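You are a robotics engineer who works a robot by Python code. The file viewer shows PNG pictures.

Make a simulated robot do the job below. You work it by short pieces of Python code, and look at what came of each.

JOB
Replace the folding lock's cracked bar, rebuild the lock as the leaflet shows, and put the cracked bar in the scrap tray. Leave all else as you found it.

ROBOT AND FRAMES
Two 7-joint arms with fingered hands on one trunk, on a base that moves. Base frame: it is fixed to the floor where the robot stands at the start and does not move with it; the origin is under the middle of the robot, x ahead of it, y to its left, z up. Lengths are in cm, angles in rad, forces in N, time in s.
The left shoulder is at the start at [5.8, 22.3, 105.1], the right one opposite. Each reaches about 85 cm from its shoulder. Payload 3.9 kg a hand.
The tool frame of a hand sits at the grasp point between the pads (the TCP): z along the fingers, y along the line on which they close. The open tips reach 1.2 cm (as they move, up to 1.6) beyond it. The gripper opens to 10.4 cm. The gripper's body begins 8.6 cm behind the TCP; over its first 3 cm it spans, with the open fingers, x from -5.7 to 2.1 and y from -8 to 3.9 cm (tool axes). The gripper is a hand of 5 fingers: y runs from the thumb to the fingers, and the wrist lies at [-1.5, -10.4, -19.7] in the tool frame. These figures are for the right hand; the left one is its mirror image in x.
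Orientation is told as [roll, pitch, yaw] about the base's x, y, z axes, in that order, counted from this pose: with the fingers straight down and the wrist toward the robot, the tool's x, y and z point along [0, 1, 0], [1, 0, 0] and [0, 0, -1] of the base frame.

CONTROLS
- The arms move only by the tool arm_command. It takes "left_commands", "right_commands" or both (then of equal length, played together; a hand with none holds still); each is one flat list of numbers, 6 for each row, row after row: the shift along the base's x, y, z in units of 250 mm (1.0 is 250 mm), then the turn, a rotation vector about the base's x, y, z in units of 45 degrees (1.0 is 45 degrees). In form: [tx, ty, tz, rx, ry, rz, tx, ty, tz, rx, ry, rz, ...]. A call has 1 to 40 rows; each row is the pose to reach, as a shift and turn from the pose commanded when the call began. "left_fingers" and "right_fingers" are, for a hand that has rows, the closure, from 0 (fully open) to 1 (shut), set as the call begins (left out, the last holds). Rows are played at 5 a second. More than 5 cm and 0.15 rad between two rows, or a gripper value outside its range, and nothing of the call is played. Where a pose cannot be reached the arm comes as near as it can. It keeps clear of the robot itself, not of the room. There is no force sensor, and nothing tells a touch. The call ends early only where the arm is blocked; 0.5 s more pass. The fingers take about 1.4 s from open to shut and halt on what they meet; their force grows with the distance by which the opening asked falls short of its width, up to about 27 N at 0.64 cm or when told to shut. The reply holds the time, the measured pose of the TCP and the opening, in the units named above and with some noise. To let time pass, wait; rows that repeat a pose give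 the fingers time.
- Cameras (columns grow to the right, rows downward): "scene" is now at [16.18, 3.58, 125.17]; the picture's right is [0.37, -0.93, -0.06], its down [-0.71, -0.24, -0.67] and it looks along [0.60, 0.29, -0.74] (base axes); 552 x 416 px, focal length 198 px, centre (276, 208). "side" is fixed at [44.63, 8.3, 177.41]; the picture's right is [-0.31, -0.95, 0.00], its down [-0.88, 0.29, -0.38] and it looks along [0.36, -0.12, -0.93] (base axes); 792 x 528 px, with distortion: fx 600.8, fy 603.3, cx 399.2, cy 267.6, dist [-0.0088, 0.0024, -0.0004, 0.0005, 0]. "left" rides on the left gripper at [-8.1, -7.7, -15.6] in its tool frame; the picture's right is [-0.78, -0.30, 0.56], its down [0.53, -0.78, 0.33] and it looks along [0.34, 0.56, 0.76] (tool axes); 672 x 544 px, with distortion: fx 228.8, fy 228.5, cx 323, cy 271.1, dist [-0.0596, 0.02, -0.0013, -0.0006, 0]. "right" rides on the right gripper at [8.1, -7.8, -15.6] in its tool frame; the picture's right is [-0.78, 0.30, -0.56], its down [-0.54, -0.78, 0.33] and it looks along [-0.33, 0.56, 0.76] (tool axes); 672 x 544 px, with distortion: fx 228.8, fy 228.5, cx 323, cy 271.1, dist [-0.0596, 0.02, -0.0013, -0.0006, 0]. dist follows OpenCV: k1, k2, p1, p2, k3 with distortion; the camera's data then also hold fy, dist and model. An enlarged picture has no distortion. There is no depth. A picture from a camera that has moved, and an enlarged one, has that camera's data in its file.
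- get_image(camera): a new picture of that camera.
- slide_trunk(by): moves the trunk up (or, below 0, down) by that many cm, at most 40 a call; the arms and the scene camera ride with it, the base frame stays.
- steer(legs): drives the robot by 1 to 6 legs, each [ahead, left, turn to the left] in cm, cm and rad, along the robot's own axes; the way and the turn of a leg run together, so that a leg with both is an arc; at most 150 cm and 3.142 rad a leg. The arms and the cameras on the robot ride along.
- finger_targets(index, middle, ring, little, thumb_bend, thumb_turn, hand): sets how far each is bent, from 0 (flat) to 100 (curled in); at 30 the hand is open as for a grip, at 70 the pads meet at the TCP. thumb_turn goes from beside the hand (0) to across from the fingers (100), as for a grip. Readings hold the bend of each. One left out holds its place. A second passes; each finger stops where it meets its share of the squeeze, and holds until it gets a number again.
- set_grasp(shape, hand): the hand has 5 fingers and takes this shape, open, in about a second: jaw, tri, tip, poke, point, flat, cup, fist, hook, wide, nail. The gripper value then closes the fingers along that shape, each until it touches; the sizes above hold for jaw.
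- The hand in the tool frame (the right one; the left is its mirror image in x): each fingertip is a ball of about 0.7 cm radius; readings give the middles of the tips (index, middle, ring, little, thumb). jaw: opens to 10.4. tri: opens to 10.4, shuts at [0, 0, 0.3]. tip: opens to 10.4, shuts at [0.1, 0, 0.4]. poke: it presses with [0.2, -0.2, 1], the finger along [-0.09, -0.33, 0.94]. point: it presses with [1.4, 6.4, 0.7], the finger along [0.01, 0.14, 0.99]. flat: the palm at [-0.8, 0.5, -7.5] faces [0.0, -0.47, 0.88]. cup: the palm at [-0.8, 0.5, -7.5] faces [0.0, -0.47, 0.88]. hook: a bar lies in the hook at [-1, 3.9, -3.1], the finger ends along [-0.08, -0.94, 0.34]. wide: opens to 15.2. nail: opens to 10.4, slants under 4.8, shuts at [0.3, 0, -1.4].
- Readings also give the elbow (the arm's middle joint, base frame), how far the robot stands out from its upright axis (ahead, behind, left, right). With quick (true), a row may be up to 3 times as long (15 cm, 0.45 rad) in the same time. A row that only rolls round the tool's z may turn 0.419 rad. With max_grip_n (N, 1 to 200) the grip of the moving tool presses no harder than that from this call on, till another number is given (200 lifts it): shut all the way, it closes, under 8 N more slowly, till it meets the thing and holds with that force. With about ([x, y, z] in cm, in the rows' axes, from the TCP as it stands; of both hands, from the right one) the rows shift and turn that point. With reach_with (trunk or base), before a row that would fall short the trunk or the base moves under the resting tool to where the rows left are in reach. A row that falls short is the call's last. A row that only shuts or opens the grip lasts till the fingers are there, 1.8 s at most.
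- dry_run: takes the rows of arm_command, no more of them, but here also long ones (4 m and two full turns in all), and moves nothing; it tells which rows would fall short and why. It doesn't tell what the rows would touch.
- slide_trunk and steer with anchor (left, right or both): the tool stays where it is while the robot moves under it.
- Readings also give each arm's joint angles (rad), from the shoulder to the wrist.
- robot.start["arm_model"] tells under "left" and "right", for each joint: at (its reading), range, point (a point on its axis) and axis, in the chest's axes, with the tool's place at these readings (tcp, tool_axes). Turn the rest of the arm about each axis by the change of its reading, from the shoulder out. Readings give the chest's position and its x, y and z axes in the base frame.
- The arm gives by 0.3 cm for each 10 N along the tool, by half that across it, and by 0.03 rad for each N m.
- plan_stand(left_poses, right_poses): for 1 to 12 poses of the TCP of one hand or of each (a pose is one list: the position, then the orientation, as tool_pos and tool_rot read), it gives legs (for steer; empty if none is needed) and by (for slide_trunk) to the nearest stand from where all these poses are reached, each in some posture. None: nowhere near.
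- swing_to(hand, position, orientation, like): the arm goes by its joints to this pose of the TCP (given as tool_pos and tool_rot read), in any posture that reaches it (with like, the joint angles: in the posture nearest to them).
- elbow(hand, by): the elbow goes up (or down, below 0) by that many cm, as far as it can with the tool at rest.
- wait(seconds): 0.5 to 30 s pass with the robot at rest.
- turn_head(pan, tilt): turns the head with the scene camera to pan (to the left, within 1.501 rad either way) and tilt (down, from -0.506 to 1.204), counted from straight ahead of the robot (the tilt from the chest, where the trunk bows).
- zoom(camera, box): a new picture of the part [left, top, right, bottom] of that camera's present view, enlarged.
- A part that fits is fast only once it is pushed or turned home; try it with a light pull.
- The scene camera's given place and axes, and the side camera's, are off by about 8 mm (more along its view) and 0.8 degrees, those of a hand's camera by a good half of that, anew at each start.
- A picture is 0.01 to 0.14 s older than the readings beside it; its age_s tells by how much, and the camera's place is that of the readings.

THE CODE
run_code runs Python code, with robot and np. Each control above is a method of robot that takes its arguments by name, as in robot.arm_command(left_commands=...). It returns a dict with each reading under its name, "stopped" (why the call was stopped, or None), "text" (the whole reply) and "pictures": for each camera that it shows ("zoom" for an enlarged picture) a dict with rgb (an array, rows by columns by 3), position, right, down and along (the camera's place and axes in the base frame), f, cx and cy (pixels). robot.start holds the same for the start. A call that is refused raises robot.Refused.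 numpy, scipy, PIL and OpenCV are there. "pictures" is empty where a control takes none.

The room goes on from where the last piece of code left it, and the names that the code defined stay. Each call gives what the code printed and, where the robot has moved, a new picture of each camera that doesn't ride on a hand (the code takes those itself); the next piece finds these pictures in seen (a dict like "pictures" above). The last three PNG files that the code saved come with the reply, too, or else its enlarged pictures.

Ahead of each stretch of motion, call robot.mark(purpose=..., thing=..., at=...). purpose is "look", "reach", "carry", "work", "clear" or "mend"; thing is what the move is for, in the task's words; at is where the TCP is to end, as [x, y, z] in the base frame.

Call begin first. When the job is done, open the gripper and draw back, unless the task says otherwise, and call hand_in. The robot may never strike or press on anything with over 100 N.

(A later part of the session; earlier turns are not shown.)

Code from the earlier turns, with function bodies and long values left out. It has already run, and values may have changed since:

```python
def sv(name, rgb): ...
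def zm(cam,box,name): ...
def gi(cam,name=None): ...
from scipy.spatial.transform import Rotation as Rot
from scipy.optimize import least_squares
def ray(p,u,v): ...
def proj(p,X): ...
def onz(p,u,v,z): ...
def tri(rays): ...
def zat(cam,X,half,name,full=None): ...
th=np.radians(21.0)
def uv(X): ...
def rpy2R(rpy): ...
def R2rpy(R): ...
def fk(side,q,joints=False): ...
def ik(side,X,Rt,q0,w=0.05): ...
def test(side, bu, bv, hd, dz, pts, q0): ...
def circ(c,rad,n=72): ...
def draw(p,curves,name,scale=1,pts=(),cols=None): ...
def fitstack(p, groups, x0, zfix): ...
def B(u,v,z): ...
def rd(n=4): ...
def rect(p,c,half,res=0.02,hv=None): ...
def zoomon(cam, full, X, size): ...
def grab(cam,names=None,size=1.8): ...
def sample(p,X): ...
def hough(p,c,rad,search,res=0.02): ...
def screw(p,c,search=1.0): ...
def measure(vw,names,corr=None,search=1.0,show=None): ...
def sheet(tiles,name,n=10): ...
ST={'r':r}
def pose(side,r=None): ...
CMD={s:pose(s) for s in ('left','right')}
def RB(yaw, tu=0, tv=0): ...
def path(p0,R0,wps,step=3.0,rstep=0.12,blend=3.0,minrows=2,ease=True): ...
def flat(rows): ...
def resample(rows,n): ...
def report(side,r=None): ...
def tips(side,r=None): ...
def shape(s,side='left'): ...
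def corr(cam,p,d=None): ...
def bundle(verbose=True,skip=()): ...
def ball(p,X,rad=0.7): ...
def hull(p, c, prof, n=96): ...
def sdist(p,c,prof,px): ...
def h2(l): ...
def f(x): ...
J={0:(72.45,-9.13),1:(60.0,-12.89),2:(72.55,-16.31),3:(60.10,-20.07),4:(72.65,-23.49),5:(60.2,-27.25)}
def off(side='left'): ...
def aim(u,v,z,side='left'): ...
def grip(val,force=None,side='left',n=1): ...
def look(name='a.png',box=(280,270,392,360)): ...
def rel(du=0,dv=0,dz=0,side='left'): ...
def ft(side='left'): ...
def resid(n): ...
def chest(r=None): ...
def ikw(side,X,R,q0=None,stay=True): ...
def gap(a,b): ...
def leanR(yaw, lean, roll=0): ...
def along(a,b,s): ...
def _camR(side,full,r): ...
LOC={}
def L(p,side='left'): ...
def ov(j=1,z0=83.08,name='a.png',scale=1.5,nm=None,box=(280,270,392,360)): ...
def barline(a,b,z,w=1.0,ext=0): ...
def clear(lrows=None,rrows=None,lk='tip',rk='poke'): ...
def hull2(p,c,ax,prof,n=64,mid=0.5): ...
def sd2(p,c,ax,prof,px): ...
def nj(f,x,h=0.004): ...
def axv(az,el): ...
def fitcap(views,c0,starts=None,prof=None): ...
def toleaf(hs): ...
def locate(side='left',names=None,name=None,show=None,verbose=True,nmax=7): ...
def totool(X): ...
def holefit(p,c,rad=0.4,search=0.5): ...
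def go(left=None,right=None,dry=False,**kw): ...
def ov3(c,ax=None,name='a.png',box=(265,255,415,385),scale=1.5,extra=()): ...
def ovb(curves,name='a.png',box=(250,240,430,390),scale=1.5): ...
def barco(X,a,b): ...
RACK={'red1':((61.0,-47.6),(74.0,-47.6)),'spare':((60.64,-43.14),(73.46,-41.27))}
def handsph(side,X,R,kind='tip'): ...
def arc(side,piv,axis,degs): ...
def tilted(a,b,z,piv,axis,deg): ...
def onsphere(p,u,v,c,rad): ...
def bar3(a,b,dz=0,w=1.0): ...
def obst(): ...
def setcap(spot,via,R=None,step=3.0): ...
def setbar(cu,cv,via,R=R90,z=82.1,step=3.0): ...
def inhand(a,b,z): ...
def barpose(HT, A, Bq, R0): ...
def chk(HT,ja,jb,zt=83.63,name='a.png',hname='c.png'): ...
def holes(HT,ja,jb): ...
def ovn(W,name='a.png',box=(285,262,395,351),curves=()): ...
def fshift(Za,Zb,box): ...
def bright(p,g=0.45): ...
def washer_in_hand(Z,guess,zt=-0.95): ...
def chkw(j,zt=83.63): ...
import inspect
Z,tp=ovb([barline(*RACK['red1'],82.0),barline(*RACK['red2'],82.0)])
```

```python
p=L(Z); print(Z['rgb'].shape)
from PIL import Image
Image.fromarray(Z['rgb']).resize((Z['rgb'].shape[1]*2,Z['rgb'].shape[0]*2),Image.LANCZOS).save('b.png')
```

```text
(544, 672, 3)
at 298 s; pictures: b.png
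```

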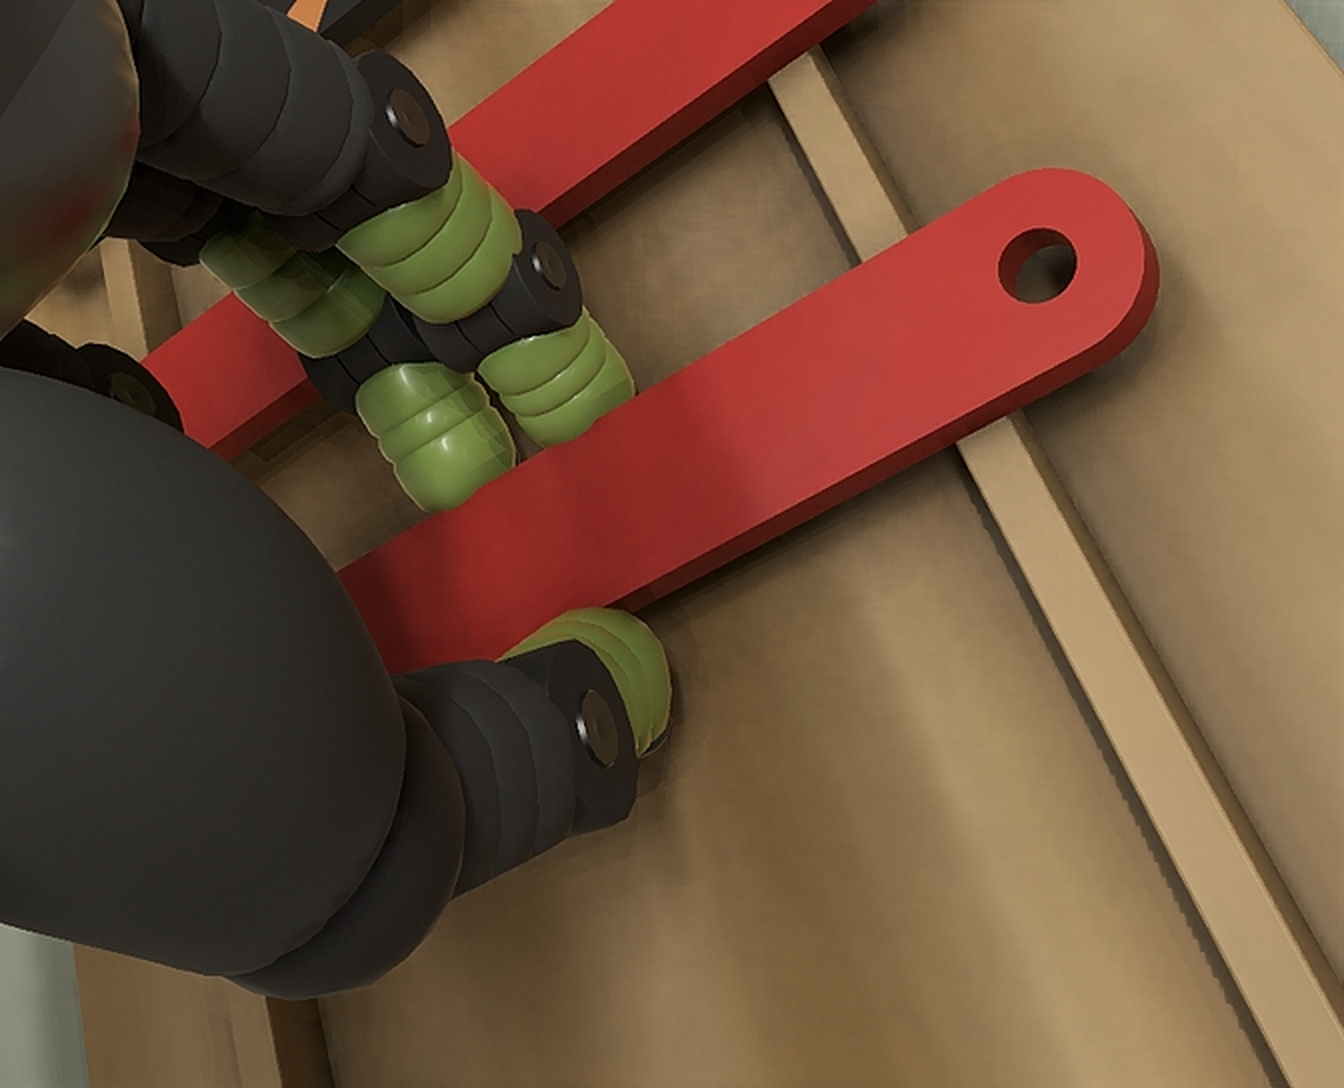

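```python
from scipy.ndimage import map_coordinates, gaussian_filter
def barpts(x):
    # x: near hole u,v,z ; heading (rad, bench) ; pitch ; roll
    a=B(*x[:3]); d=B(np.cos(x[3])*np.cos(x[4]),np.sin(x[3])*np.cos(x[4]),np.sin(x[4])); n=np.cross([0,0,1.],d); n/=np.linalg.norm(n)
    up=np.cross(d,n); n=n*np.cos(x[5])+up*np.sin(x[5])
    return a,d,n
def barsamples(x,sl=(0,4.8),sr=(0,4.2),sr2=(7.8,9.0)):
    a,d,n=barpts(x); P=[];N=[]
    for s in np.arange(sl[0],sl[1],0.25): P.append(a+s*d+n); N.append(n)
    for s in list(np.arange(sr[0],sr[1],0.25))+list(np.arange(sr2[0],sr2[1],0.15)): P.append(a+s*d-n); N.append(-n)
    for t in np.linspace(-np.pi/2,np.pi/2,16): m=-np.cos(t)*d+np.sin(t)*n; P.append(a+m); N.append(m)
    for t in np.linspace(0,2*np.pi,20,endpoint=False): m=np.cos(t)*d+np.sin(t)*n; P.append(a+0.4*m); N.append(-m)
    return np.array(P),np.array(N)
def fitbar(p,x0,free=(0,1,3),rng=(0.3,0.12,0.06),ch=0,sign=-1,**kw):
    im=gaussian_filter(p['rgb'].astype(float)[...,0]-0.8*p['rgb'].astype(float)[...,1],0.8) if ch==0 else gaussian_filter(p['rgb'].astype(float).mean(2),0.8)
    x=np.array(x0,float)
    for r_ in rng:
        P,N=barsamples(x,**kw); ts=np.linspace(-r_,r_,41); obs=[];keep=[]
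        for i,(X,n) in enumerate(zip(P,N)):
            q=proj(p,X+ts[:,None]*n)-0.5; v=map_coordinates(im,[q[:,1],q[:,0]],order=1,mode='nearest'); g=sign*np.gradient(v)
            k=np.argmax(g)
            if 0<k<40 and g[k]/(ts[1]-ts[0])>150:
                dk=0.5*(g[k-1]-g[k+1])/(g[k-1]-2*g[k]+g[k+1]-1e-9); obs.append(proj(p,X+(ts[k]+dk*(ts[1]-ts[0]))*n)[0]); keep.append(i)
        obs=np.array(obs)
        def f(y):
            xx=x.copy(); xx[list(free)]=y; P,N=barsamples(xx,**kw); q=proj(p,P[keep]); a,d,n=barpts(xx); up=np.cross(d,n)
            t=proj(p,P[keep]+0.02*np.cross(up,N[keep]))-q; t/=np.linalg.norm(t,axis=1)[:,None]
            e=obs-q; return e[:,0]*t[:,1]-e[:,1]*t[:,0]
        s=least_squares(f,x[list(free)],loss='soft_l1',f_scale=0.5); x[list(free)]=s.x
    print('n',len(keep),'rms',np.sqrt(np.mean(s.fun**2)).round(2),'x',x[:3].round(3),np.degrees(x[3:]).round(2))
    return x
p=L(Z); h=uv(onz(p,1037.5/2,265.5/2,82.0)); print(h)
x1=fitbar(p,[h[0],h[1],82.0,np.radians(-2.5),0,0])
x2=fitbar(p,x1,free=(0,1,2,3,4,5),rng=(0.08,0.06))
a,d,n=barpts(x1); print(uv(a),uv(a+13*d))
draw(p,[bar3(a,a+13*d),circ(a,0.4)],'a.png',1.5)
S=gi('side'); Zs=zat('side',a+6.5*d,40,'b.png',S); ps=corr('side',Zs); draw(ps,[bar3(a,a+13*d),circ(a,0.4),circ(a+13*d,0.4)],'b.png',1.3)
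```

```text
[ 61.078 -47.243  82.   ]
n 81 rms 0.49 x [ 61.077 -47.245  82.   ] [-1.71  0.    0.  ]
n 81 rms 0.44 x [ 61.088 -47.31   81.869] [-1.76 -0.11 -0.67]
[ 61.077 -47.245  82.   ] [ 74.071 -47.632  82.   ]
at 298 s; pictures: a.png, b.png
```

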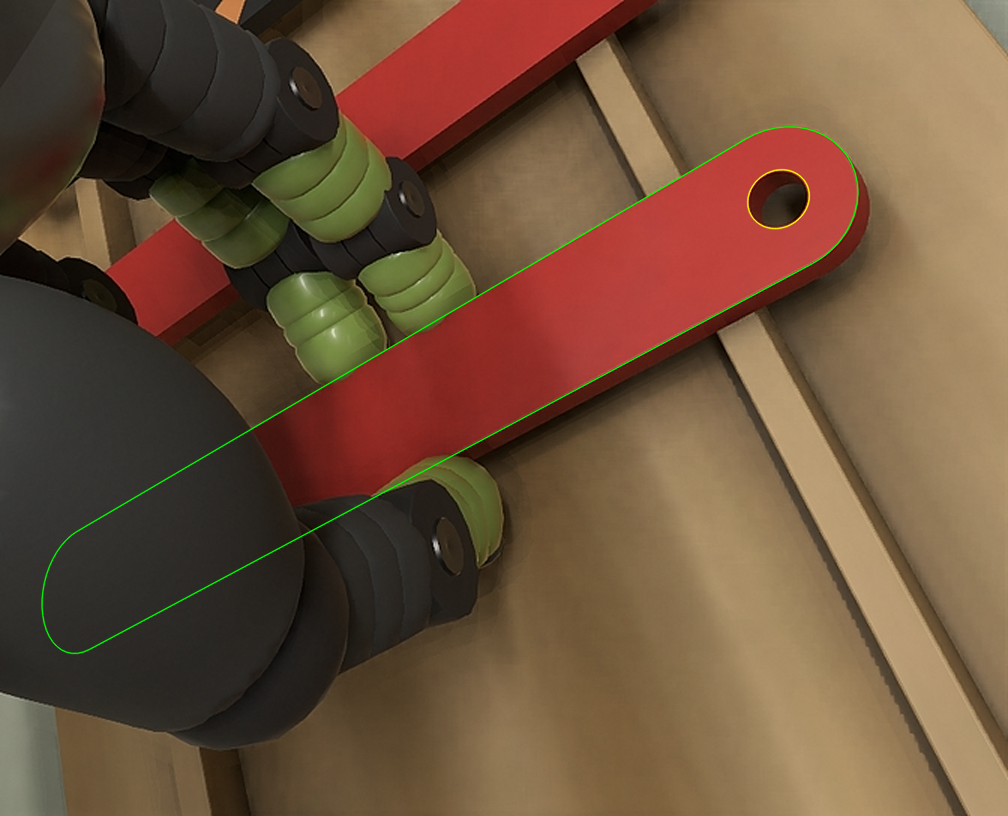

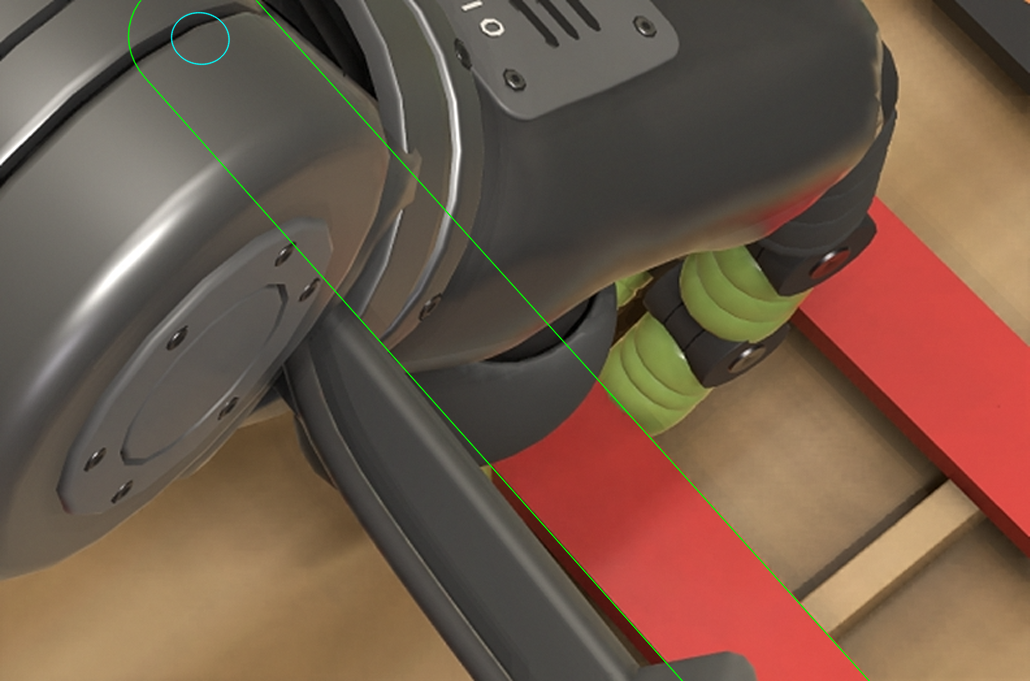

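```python
HT=inhand((61.077,-47.245),(74.071,-47.632),82.0); Xt,Rt=LOC['left_tool']; print(HT)
X,R=barpose(HT,B(*J[1],84.55),B(*J[2],84.55),Rt); Rc=(CMD['left'][1]@Rt.T)@R
print(uv(X), np.degrees(R2rpy(Rc)), np.degrees(R2rpy(Rc)[2]-th))
robot.mark(purpose='carry',thing='red bar 1 back onto its two pins',at=[float(v) for v in X-np.array([0,0,1.47])])
go(left=[(rel(0,0,2.2),)],minrows=3)
def barnow(HT,box=(250,240,430,390),name='a.png',**kw):
    Xt,Rt=locate(); H=[Rt@h+Xt for h in HT]; Z=look(name,box); p=L(Z); a=uv(H[0]); d=uv(H[1])-a
    x0=[a[0],a[1],a[2],np.arctan2(d[1],d[0]),np.arctan2(d[2],np.hypot(d[0],d[1])),0]; print('model',np.round(x0[:3],3),np.degrees(x0[3:]).round(2))
    x=fitbar(p,x0,rng=(0.15,0.08,0.06),**kw); y=fitbar(p,x,free=(0,1,2,3,4,5),rng=(0.08,0.06),**kw)
    draw(p,[bar3(*H),circ(H[0],0.4)],name,1.5); return x,y,Z
x,y,Z=barnow(HT)
```

```text
[array([-6.101, -0.28 , -0.035]), array([6.892, 0.141, 0.068])]
[ 65.874 -14.576  84.565] [  0.061  -1.591 -82.539] -103.53879413429803
left t 298.5 uvz [ 67.143 -47.818  84.25 ] yaw -89.9 err [-0.257 -0.218  0.07 ] [ 0.005 -0.005  0.001] w 1.84 stop None
locate ['rNL', 'rFL', 'rNR'] chi2 3.6 tool [ 67.126 -47.634  84.195] minus reading [-0.018  0.184 -0.055] minus cmd [-0.274 -0.034  0.015]
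model [ 61.024 -47.369  84.192] [-1.72 -0.11  0.  ]
n 81 rms 0.52 x [ 61.042 -47.297  84.192] [-2.22 -0.11  0.  ]
n 82 rms 0.52 x [ 61.055 -47.36   84.063] [-2.63 -0.97 -1.79]
at 298 s; pictures: scene, side, a.png
```

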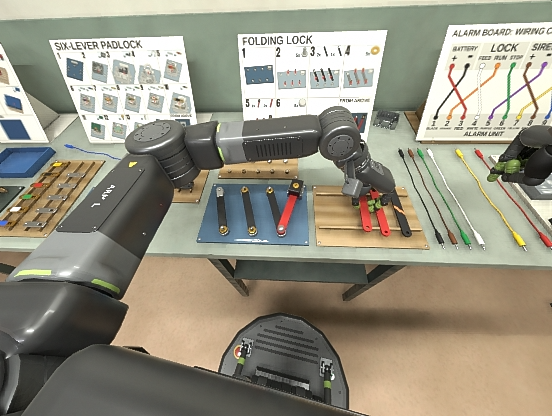

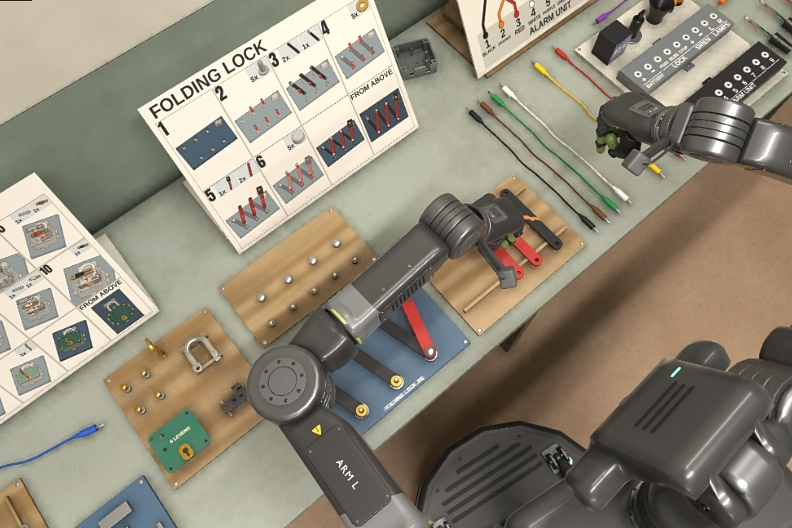

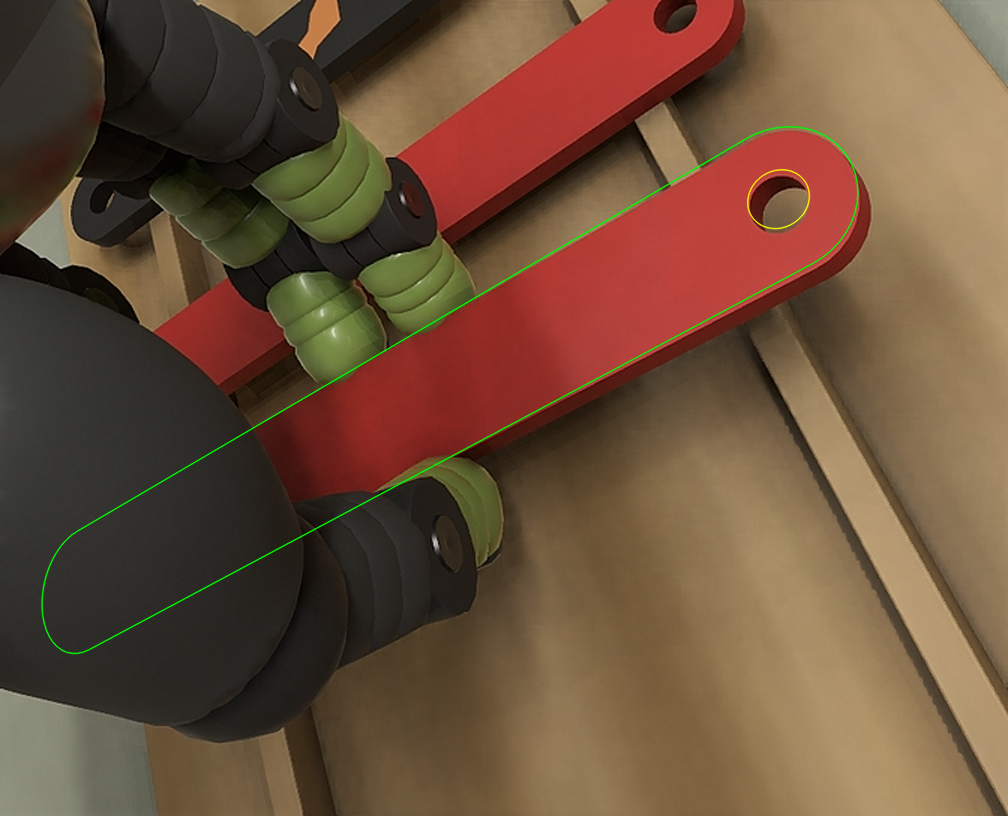

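```python
Xt,Rt=LOC['left_tool']; a,d,n=barpts(x); HT=[Rt.T@(a-Xt),Rt.T@(a+13*d-Xt)]
X,R=barpose(HT,B(*J[1],84.65),B(*J[2],84.65),Rt); Rc=(CMD['left'][1]@Rt.T)@R
OFF=B(-0.22,0.05,0.1); tg=X-OFF; print(uv(tg))
rows=path(*CMD['left'],[(rel(0,1.0,4.6),),(tg+B(0,-2.5,4.2),Rc),(tg+B(0,0,1.2),Rc),(tg,Rc)],step=3.0,blend=3.0)
print(np.array([uv(CMD['left'][0]+r[:3]) for r in rows]).round(2)); print(clear(rows,None,'tri'))
go(left=rows)
x,y,Z=barnow(HT); holes(HT,1,2)
```

```text
[ 66.075 -14.64   84.565]
[[ 67.4  -47.41  85.04]
 [ 67.4  -46.91  87.08]
 [ 67.31 -44.63  88.7 ]
 [ 67.18 -41.71  88.78]
 [ 67.05 -38.79  88.78]
 [ 66.92 -35.86  88.77]
 [ 66.79 -32.94  88.77]
 [ 66.65 -30.02  88.77]
 [ 66.52 -27.09  88.77]
 [ 66.39 -24.17  88.77]
 [ 66.26 -21.24  88.77]
 [ 66.13 -18.33  88.6 ]
 [ 66.07 -15.83  87.2 ]
 [ 66.07 -14.69  85.44]
 [ 66.07 -14.64  84.56]]
[15.7, 15.6, 16.0, 17.8, 19.8, 22.0, 24.4, 26.9, 29.4, 32.0, 34.6, 37.3, 40.0, 41.7, 42.1]
left t 302.6 uvz [ 65.908 -14.845  84.87 ] yaw -102.8 err [-0.167 -0.206  0.305] [ 0.002 -0.01   0.004] w 1.72 stop None
locate ['sNL', 'sFL', 'bNL', 'sNR', 'rNL'] chi2 1.7 tool [ 65.855 -14.689  84.859] minus reading [-0.052  0.157 -0.011] minus cmd [-0.219 -0.049  0.294]
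model [ 60.002 -12.998  84.816] [-15.17   0.25   0.  ]
n 34 rms 1.32 x [ 59.953 -13.038  84.816] [-15.44   0.25   0.  ]
n 35 rms 1.14 x [ 59.928 -13.265  84.373] [-17.16  -3.2   -6.63]
locate ['sNL', 'sFL', 'bNL', 'sNR', 'rNL'] chi2 1.8 tool [ 65.855 -14.688  84.857] minus reading [-0.052  0.158 -0.013] minus cmd [-0.22  -0.048  0.292]
hole errors [[0.03, -0.103, 84.815], [0.022, -0.085, 84.872]]
at 303 s; pictures: scene, side, a.png
```

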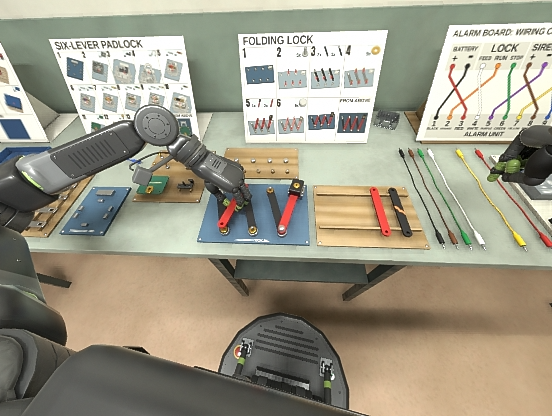

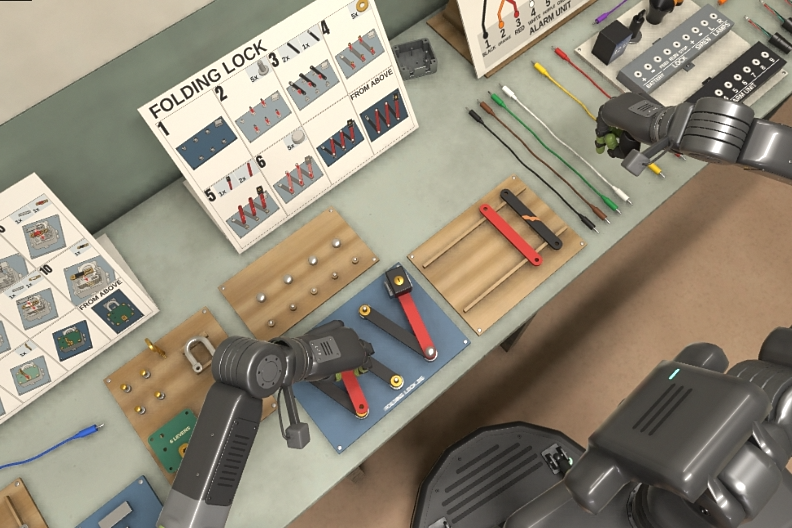

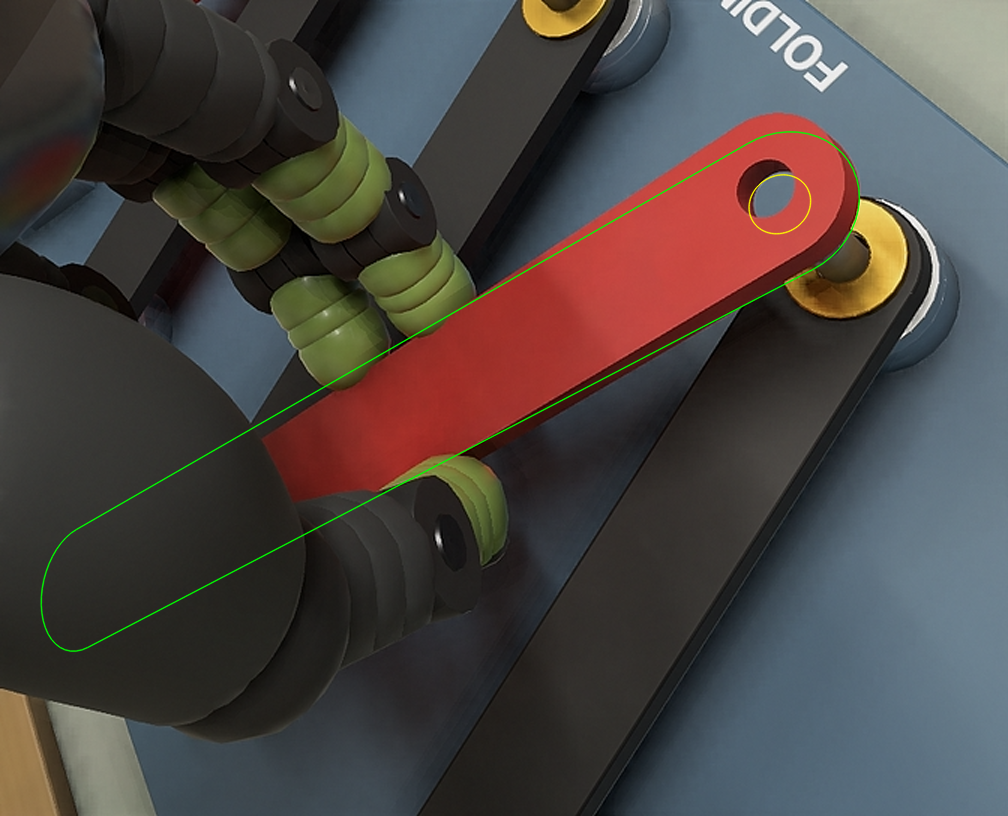

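```python
print(ST['r']['left_fingertips'], ST['r'].get('left_fingers_bend'), [k for k in ST['r'] if 'left' in k])
p=L(Z); h=uv(onz(p,767/1.5,190/1.5,84.82)); print(h)
x1=fitbar(p,[h[0],h[1],84.82,np.radians(-12.7),0,0],rng=(0.25,0.12,0.06))
x2=fitbar(p,x1,free=(0,1,2,3,4,5),rng=(0.08,0.06))
a,d,n=barpts(x1)
draw(p,[bar3(a,a+13*d),circ(a,0.4)],'a.png',1.5)
S=gi('side'); Zs=zat('side',a+2*d,40,'b.png',S); ps=corr('side',Zs); draw(ps,[bar3(a,a+13*d),circ(a,0.4),circ(a+13*d,0.4)],'b.png',1.3)
Hf=gi('scene'); Zh=zat('scene',a+3*d,30,'c.png',Hf); ph=corr('scene',Zh); draw(ph,[bar3(a,a+13*d),circ(a,0.4),circ(a+13*d,0.4)],'c.png',1.8)
```

```text
[[-0.77, 1.54, 0.38], [0.76, 1.58, 0.34], [2.5, -0.52, -6.44], [3.73, -0.52, -6.92], [-0.06, -1.58, 0.32]] None ['left_tool_pos', 'left_tool_rot', 'left_grip_width', 'left_shape', 'left_bend', 'left_fingertips', 'left_joint angles', 'left_elbow', "left joints allow a turn about the tool's z of", 'trunk travel left (down, up)']
[ 59.989 -13.262  84.82 ]
n 78 rms 0.7 x [ 59.976 -13.295  84.82 ] [-11.8   0.    0. ]
n 81 rms 0.47 x [ 59.973 -13.15   85.082] [-14.23  -4.35  -0.35]
at 303 s; pictures: a.png, b.png, c.png
```

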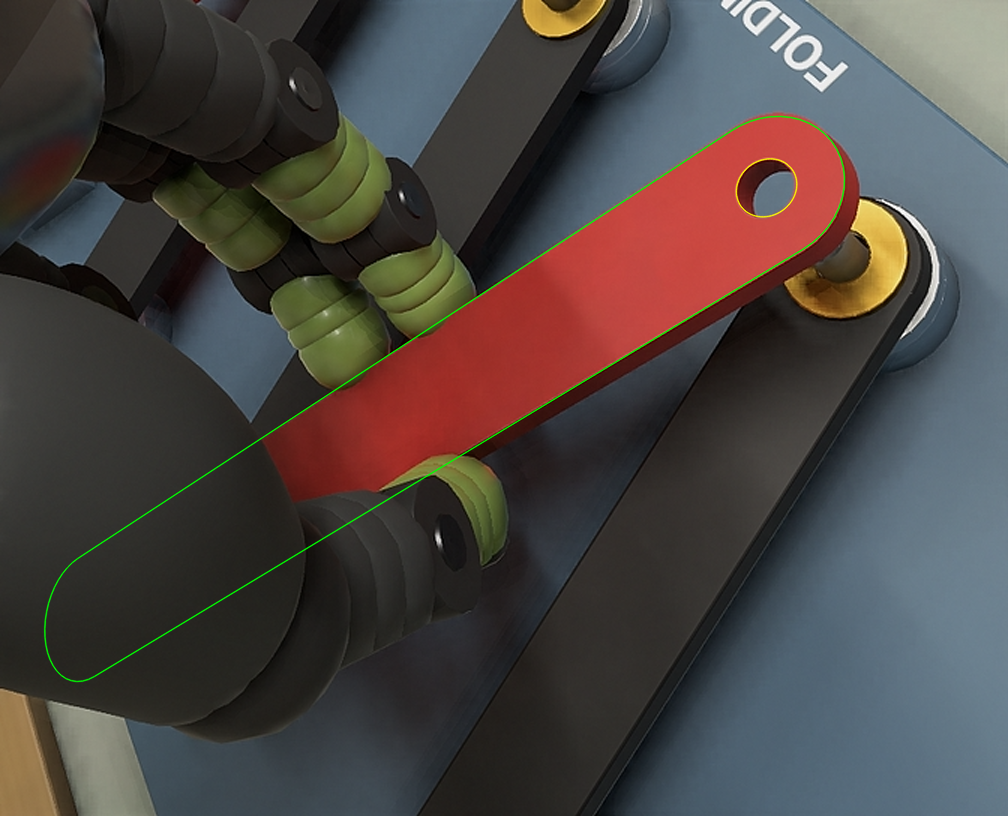

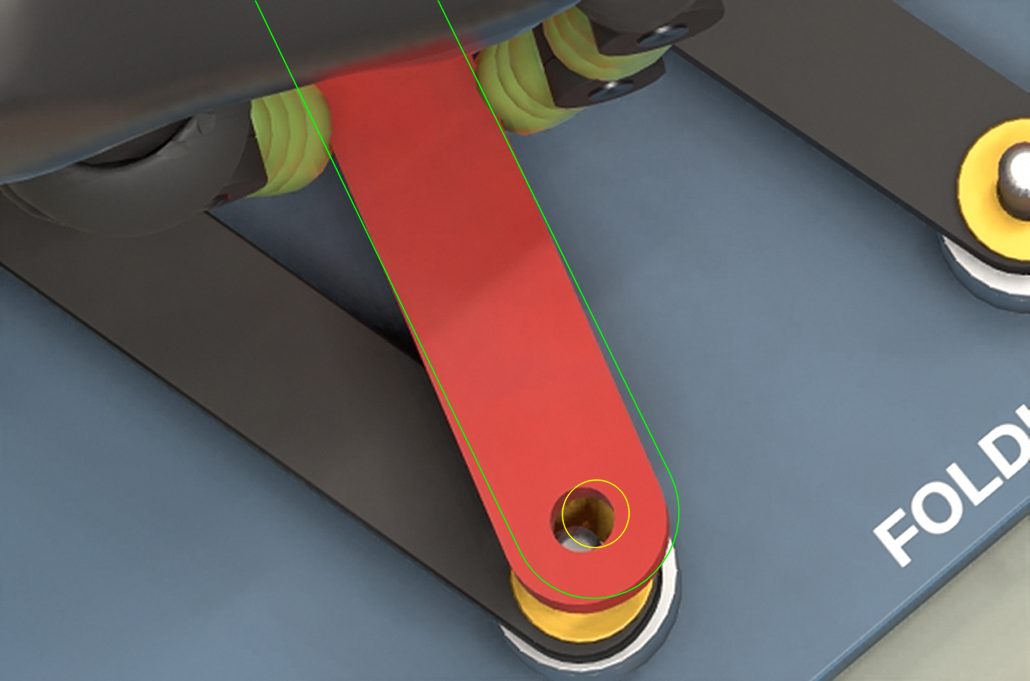

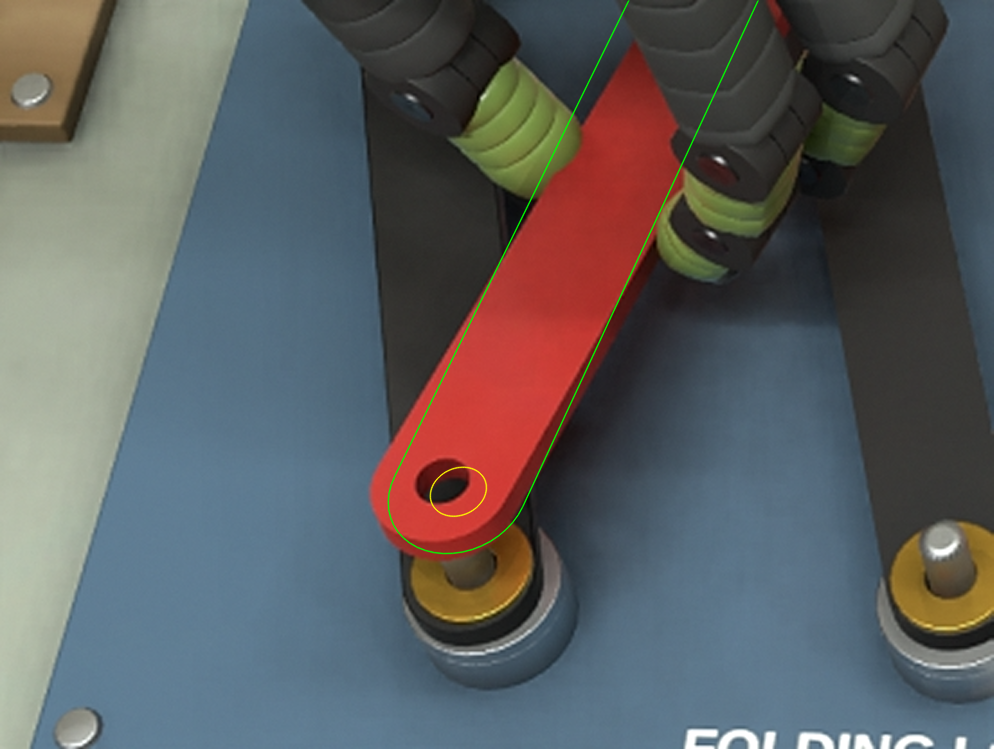

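```python
def fitbarN(views,x0,free=(0,1,2,3,4,5),rng=(0.25,0.12,0.07),verbose=True):
    # views: list of (picture, kw, weight, sign)
    x=np.array(x0,float)
    ims=[gaussian_filter(p['rgb'].astype(float)[...,0]-0.8*p['rgb'].astype(float)[...,1],0.8) for p,_,_ in views]
    for r_ in rng:
        O=[]
        for (p,kw,w),im in zip(views,ims):
            P,N=barsamples(x,**kw); ts=np.linspace(-r_,r_,41); obs=[];keep=[]
            for i,(X,n) in enumerate(zip(P,N)):
                q=proj(p,X+ts[:,None]*n)-0.5
                if q.min()<1 or q[:,0].max()>im.shape[1]-2 or q[:,1].max()>im.shape[0]-2: continue
                v=map_coordinates(im,[q[:,1],q[:,0]],order=1,mode='nearest'); g=-np.gradient(v); k=np.argmax(g)
                if 0<k<40 and g[k]/(ts[1]-ts[0])>150:
                    dk=0.5*(g[k-1]-g[k+1])/(g[k-1]-2*g[k]+g[k+1]-1e-9); obs.append(proj(p,X+(ts[k]+dk*(ts[1]-ts[0]))*n)[0]); keep.append(i)
            O.append((np.array(obs),keep))
        def f(y):
            xx=x.copy(); xx[list(free)]=y; out=[]; a,d,n=barpts(xx); up=np.cross(d,n)
            for (p,kw,w),(obs,keep) in zip(views,O):
                if not keep: continue
                P,N=barsamples(xx,**kw); q=proj(p,P[keep]); t=proj(p,P[keep]+0.02*np.cross(up,N[keep]))-q; t/=np.linalg.norm(t,axis=1)[:,None]
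                sc=np.linalg.norm(a-p['position'])/p['f']
                e=obs-q; out+=list(w*sc*(e[:,0]*t[:,1]-e[:,1]*t[:,0])/0.01)
            return np.array(out)
        s=least_squares(f,x[list(free)],loss='soft_l1',f_scale=1.0); x[list(free)]=s.x
    a,d,n=barpts(x)
    if verbose: print('n',[len(k) for _,k in O],'rms',np.sqrt(np.mean(s.fun**2)).round(2),'near',x[:3].round(3),'far',uv(a+13*d),np.degrees(x[3:]).round(2))
    return x
KH=dict(sl=(0,4.8),sr=(0,4.2),sr2=(7.9,8.9)); KS=dict(sl=(0,5.0),sr=(0,4.3),sr2=(0,0)); KC=dict(sl=(0,4.8),sr=(0,4.0),sr2=(0,0))
x3=fitbarN([(p,KH,1),(ps,KS,0.6),(ph,KC,0.4)],x2)
x4=fitbarN([(p,KH,1),(ps,KS,0.6)],x2)
x5=fitbarN([(p,KH,1),(ph,KC,0.6)],x2)
a,d,n=barpts(x3)
cs=[bar3(a,a+13*d),circ(a,0.4),circ(B(*J[1],83.63),0.24),circ(B(*J[1],82.58),0.9)]
draw(p,cs,'a.png',1.5); draw(ps,cs,'b.png',1.3); draw(ph,cs,'c.png',1.8)
print(barco(np.array([a,a+13*d]),J[1],J[2]))
```

```text
n [80, 74, 71] rms 1.02 near [ 59.97  -13.127  85.117] far [ 72.534 -16.318  84.133] [-14.25  -4.34   0.02]
n [80, 74] rms 1.03 near [ 59.969 -13.112  85.15 ] far [ 72.527 -16.316  84.136] [-14.31  -4.48   0.2 ]
n [80, 71] rms 1.03 near [ 59.971 -13.136  85.106] far [ 72.533 -16.33   84.111] [-14.26  -4.39   0.04]
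[[ 0.033 -0.236 85.117]
 [12.994 -0.012 84.133]]
at 303 s; pictures: a.png, b.png, c.png
```

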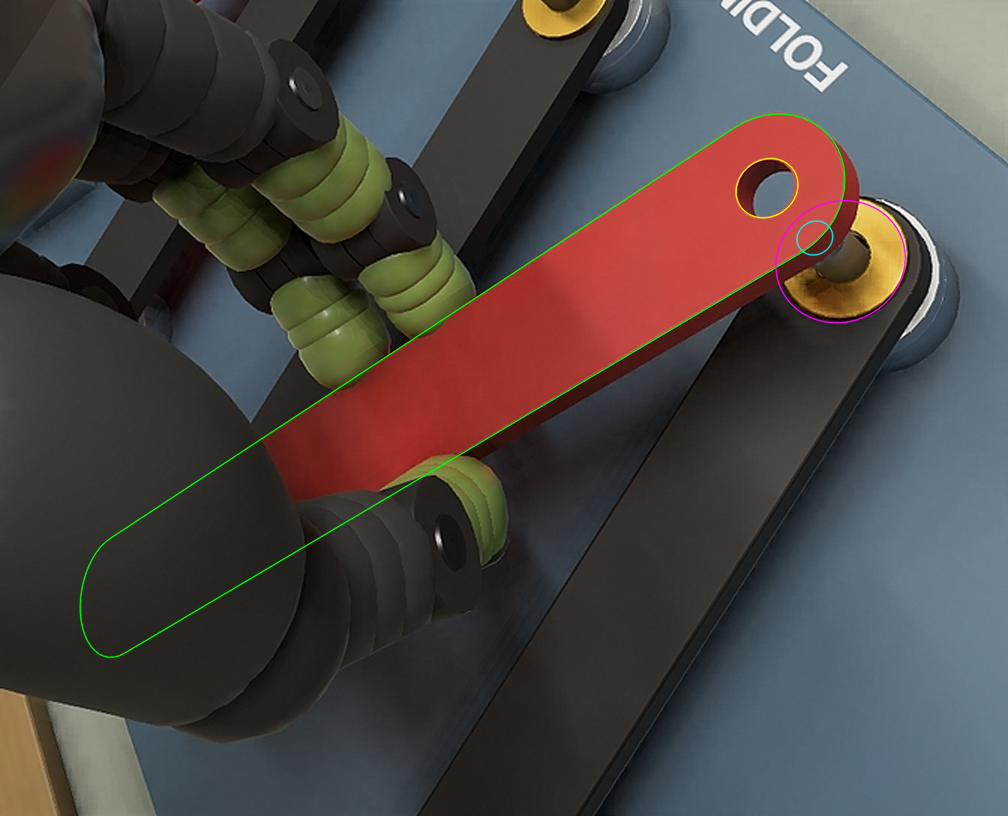

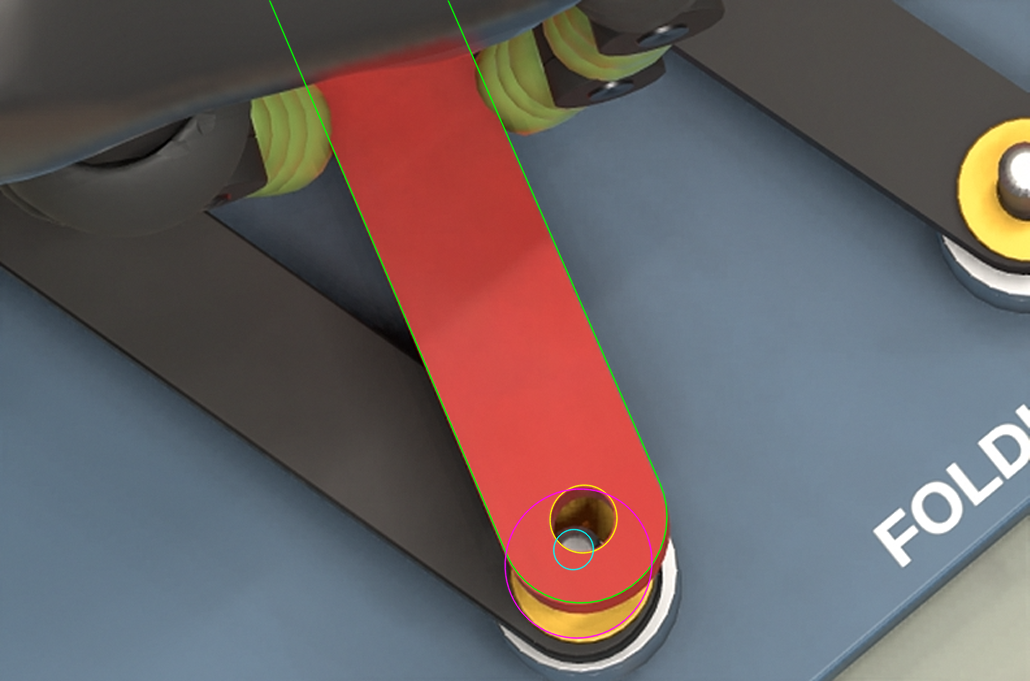

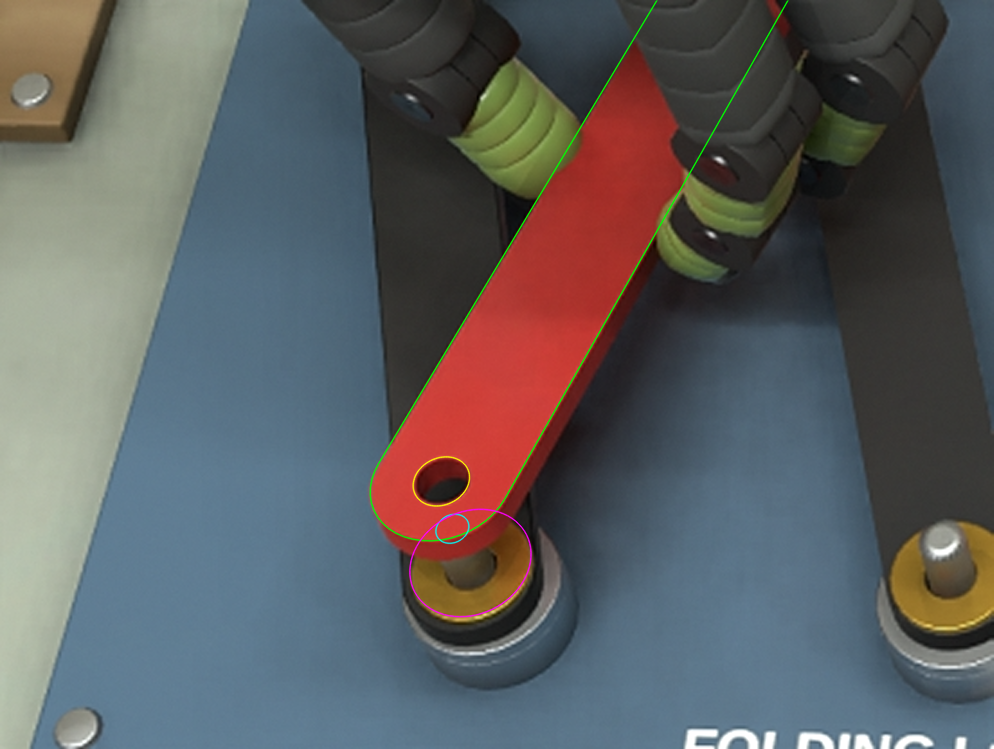

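```python
Xt,Rt=LOC['left_tool']; a,d,n=barpts(x3); HT=[Rt.T@(a-Xt),Rt.T@(a+13*d-Xt)]; print(HT)
def moveto(HT,A,Bq,n=3,**kw):
    Xt,Rt=LOC['left_tool']; X,R=barpose(HT,A,Bq,Rt); Rc=(R@Rt.T)@CMD['left'][1]; print('shift',uv(X-Xt),'turn',np.degrees(Rot.from_matrix(R@Rt.T).as_rotvec()).round(2))
    return go(left=[(CMD['left'][0]+X-Xt,Rc)],minrows=n,**kw)
def barN(HT,ja,jb,show=True,rng=(0.25,0.12,0.07)):
    Xt,Rt=locate(); H=[Rt@h+Xt for h in HT]; p=L(look('a.png',(250,240,430,390))); a=uv(H[0]); d=uv(H[1])-a
    x0=[a[0],a[1],a[2],np.arctan2(d[1],d[0]),np.arctan2(d[2],np.hypot(d[0],d[1])),0]
    c=H[0]+(H[1]-H[0])*0.16
    ps=corr('side',zat('side',c,40,'b.png',gi('side'))); ph=corr('scene',zat('scene',c,30,'c.png',gi('scene')))
    x=fitbarN([(p,KH,1),(ps,KS,0.6),(ph,KC,0.4)],x0,rng=rng); a,d,n=barpts(x)
    cs=[bar3(a,a+13*d),circ(a,0.4),circ(B(*J[ja],83.63),0.24)]
    draw(p,cs,'a.png',1.5); draw(ps,cs,'b.png',1.1); draw(ph,cs,'c.png',1.5)
    e=barco(np.array([a,a+13*d]),J[ja],J[jb]); e[1,0]-=np.linalg.norm(np.array(J[ja])-J[jb]); print('errors',e.round(3).tolist())
    H2=[Rt.T@(a-Xt),Rt.T@(a+13*d-Xt)]; print('in hand',np.round(H2,2).tolist(),'w',ST['r']['left_grip_width'])
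    tp=np.array(ST['r']['left_fingertips'])@Rt.T+Xt; print('tips',barco(tp[[0,1,4]],J[ja],J[jb]).round(2).tolist())
    return H2
moveto(HT,B(*J[1],84.28),B(*J[2],84.12),4)
HT=barN(HT,1,2)
```

```text
[array([-6.081, -0.209, -0.335]), array([6.865, 0.088, 0.805])]
shift [ 0.01   0.133 -0.451] turn [ 0.4  -3.61 -0.99]
left t 303.9 uvz [ 65.853 -14.513  84.39 ] yaw -104.1 err [-0.232 -0.007  0.276] [ 0.001  0.002 -0.   ] w 1.68 stop None
locate ['sNL', 'bNL', 'sNR', 'rNL'] chi2 1.9 tool [ 65.815 -14.512  84.267] minus reading [-0.038  0.002 -0.123] minus cmd [-0.27  -0.005  0.153]
n [80, 74, 72] rms 0.9 near [ 59.948 -12.849  83.989] far [ 72.461 -16.371  84.111] [-15.72   0.54   2.64]
errors [[-0.061, 0.026, 83.989], [-0.07, -0.082, 84.111]]
in hand [[-6.1, -0.2, -0.13], [6.87, 0.19, 0.62]] w 1.68
tips [[5.21, -1.55, 83.79], [6.85, -1.61, 84.02], [5.98, 1.56, 83.97]]
at 304 s; pictures: scene, side, a.png, b.png, c.png
```

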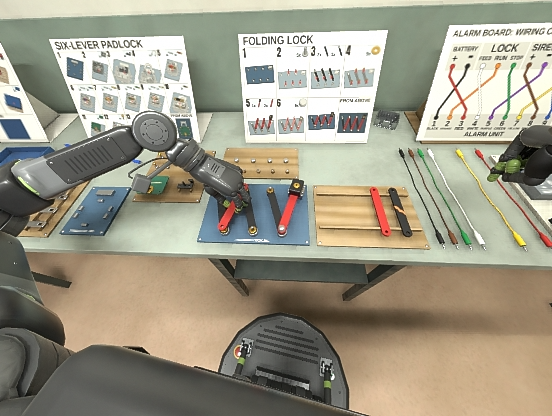

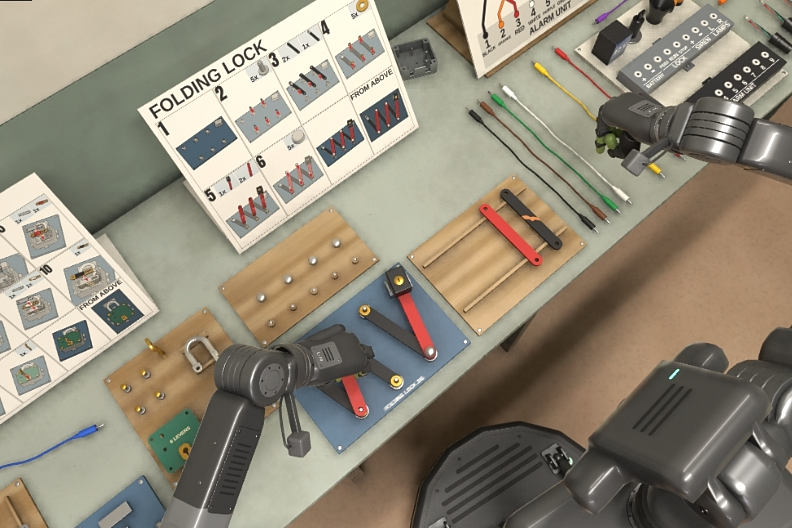

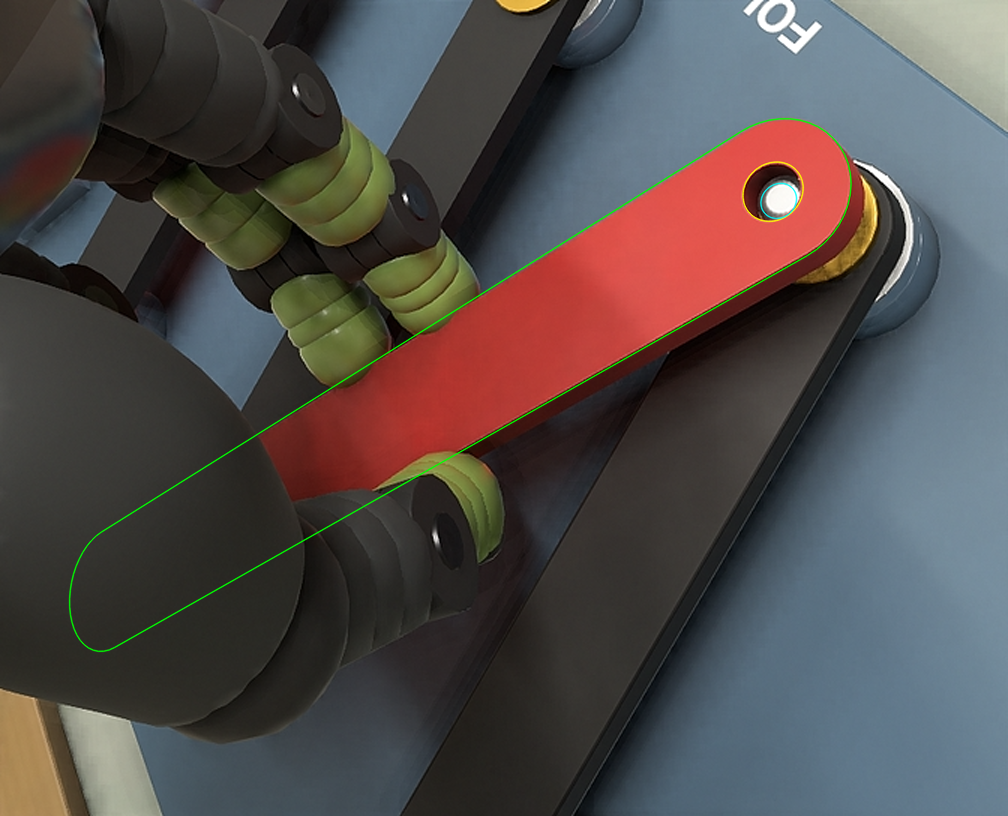

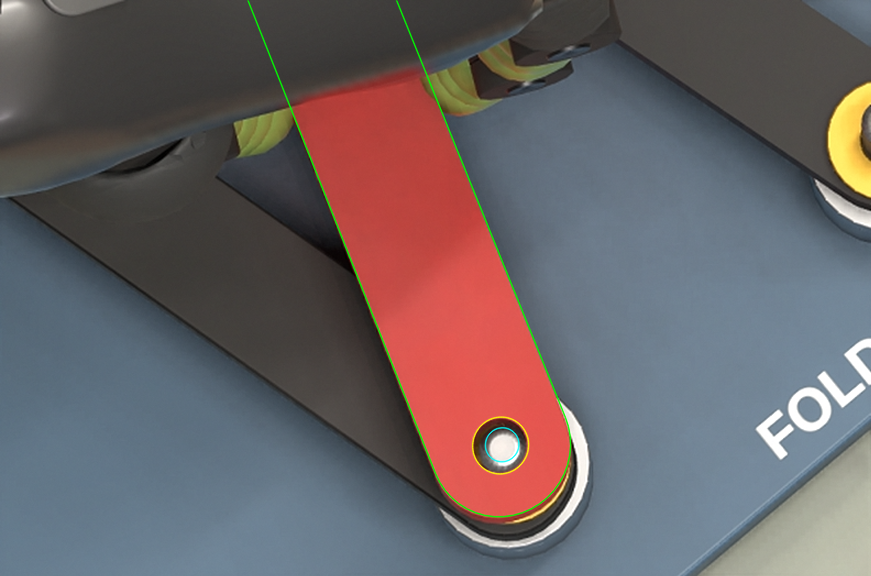

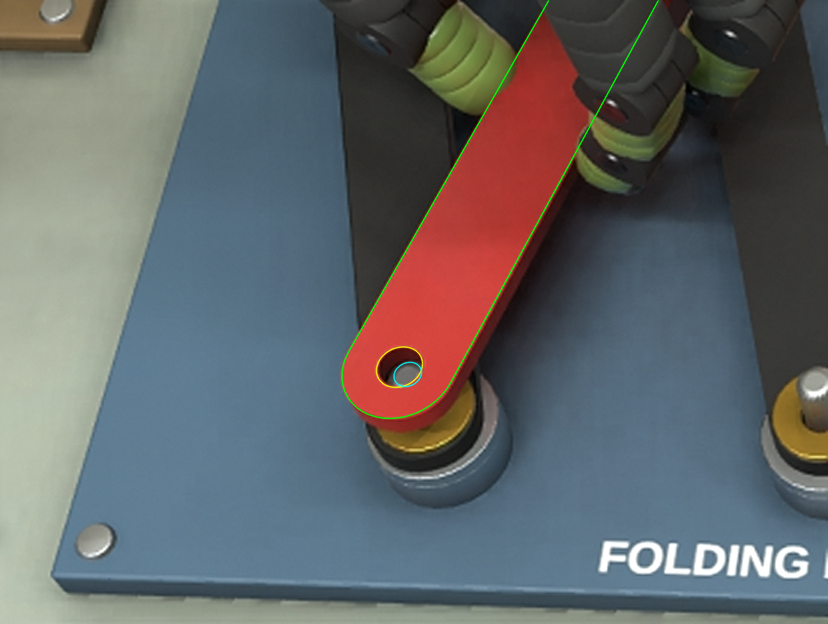

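```python
moveto(HT,B(J[1][0]+0.02,J[1][1]+0.02,83.8),B(J[2][0]+0.04,J[2][1]+0.05,83.95),3)
HT=barN(HT,1,2)
```

```text
shift [ 0.099  0.04  -0.176] turn [ 0.01 -0.12  0.63]
left t 304.9 uvz [ 66.004 -14.593  84.16 ] yaw -103.6 err [-0.18  -0.127  0.222] [ 0.004 -0.001 -0.001] w 1.83 stop None
locate ['sNL', 'bNL', 'sNR', 'rNL'] chi2 1.8 tool [ 65.907 -14.432  84.095] minus reading [-0.097  0.161 -0.065] minus cmd [-0.277  0.034  0.157]
n [80, 73, 72] rms 0.82 near [ 60.039 -12.848  83.695] far [ 72.595 -16.181  84.166] [-14.86   2.07   2.68]
errors [[0.026, 0.05, 83.695], [0.01, 0.137, 84.166]]
in hand [[-6.09, -0.18, -0.03], [6.9, 0.14, 0.42]] w 1.83
tips [[5.3, -1.45, 83.61], [7.06, -1.48, 83.85], [6.08, 1.66, 83.88]]
at 305 s; pictures: scene, side, a.png, b.png, c.png
```

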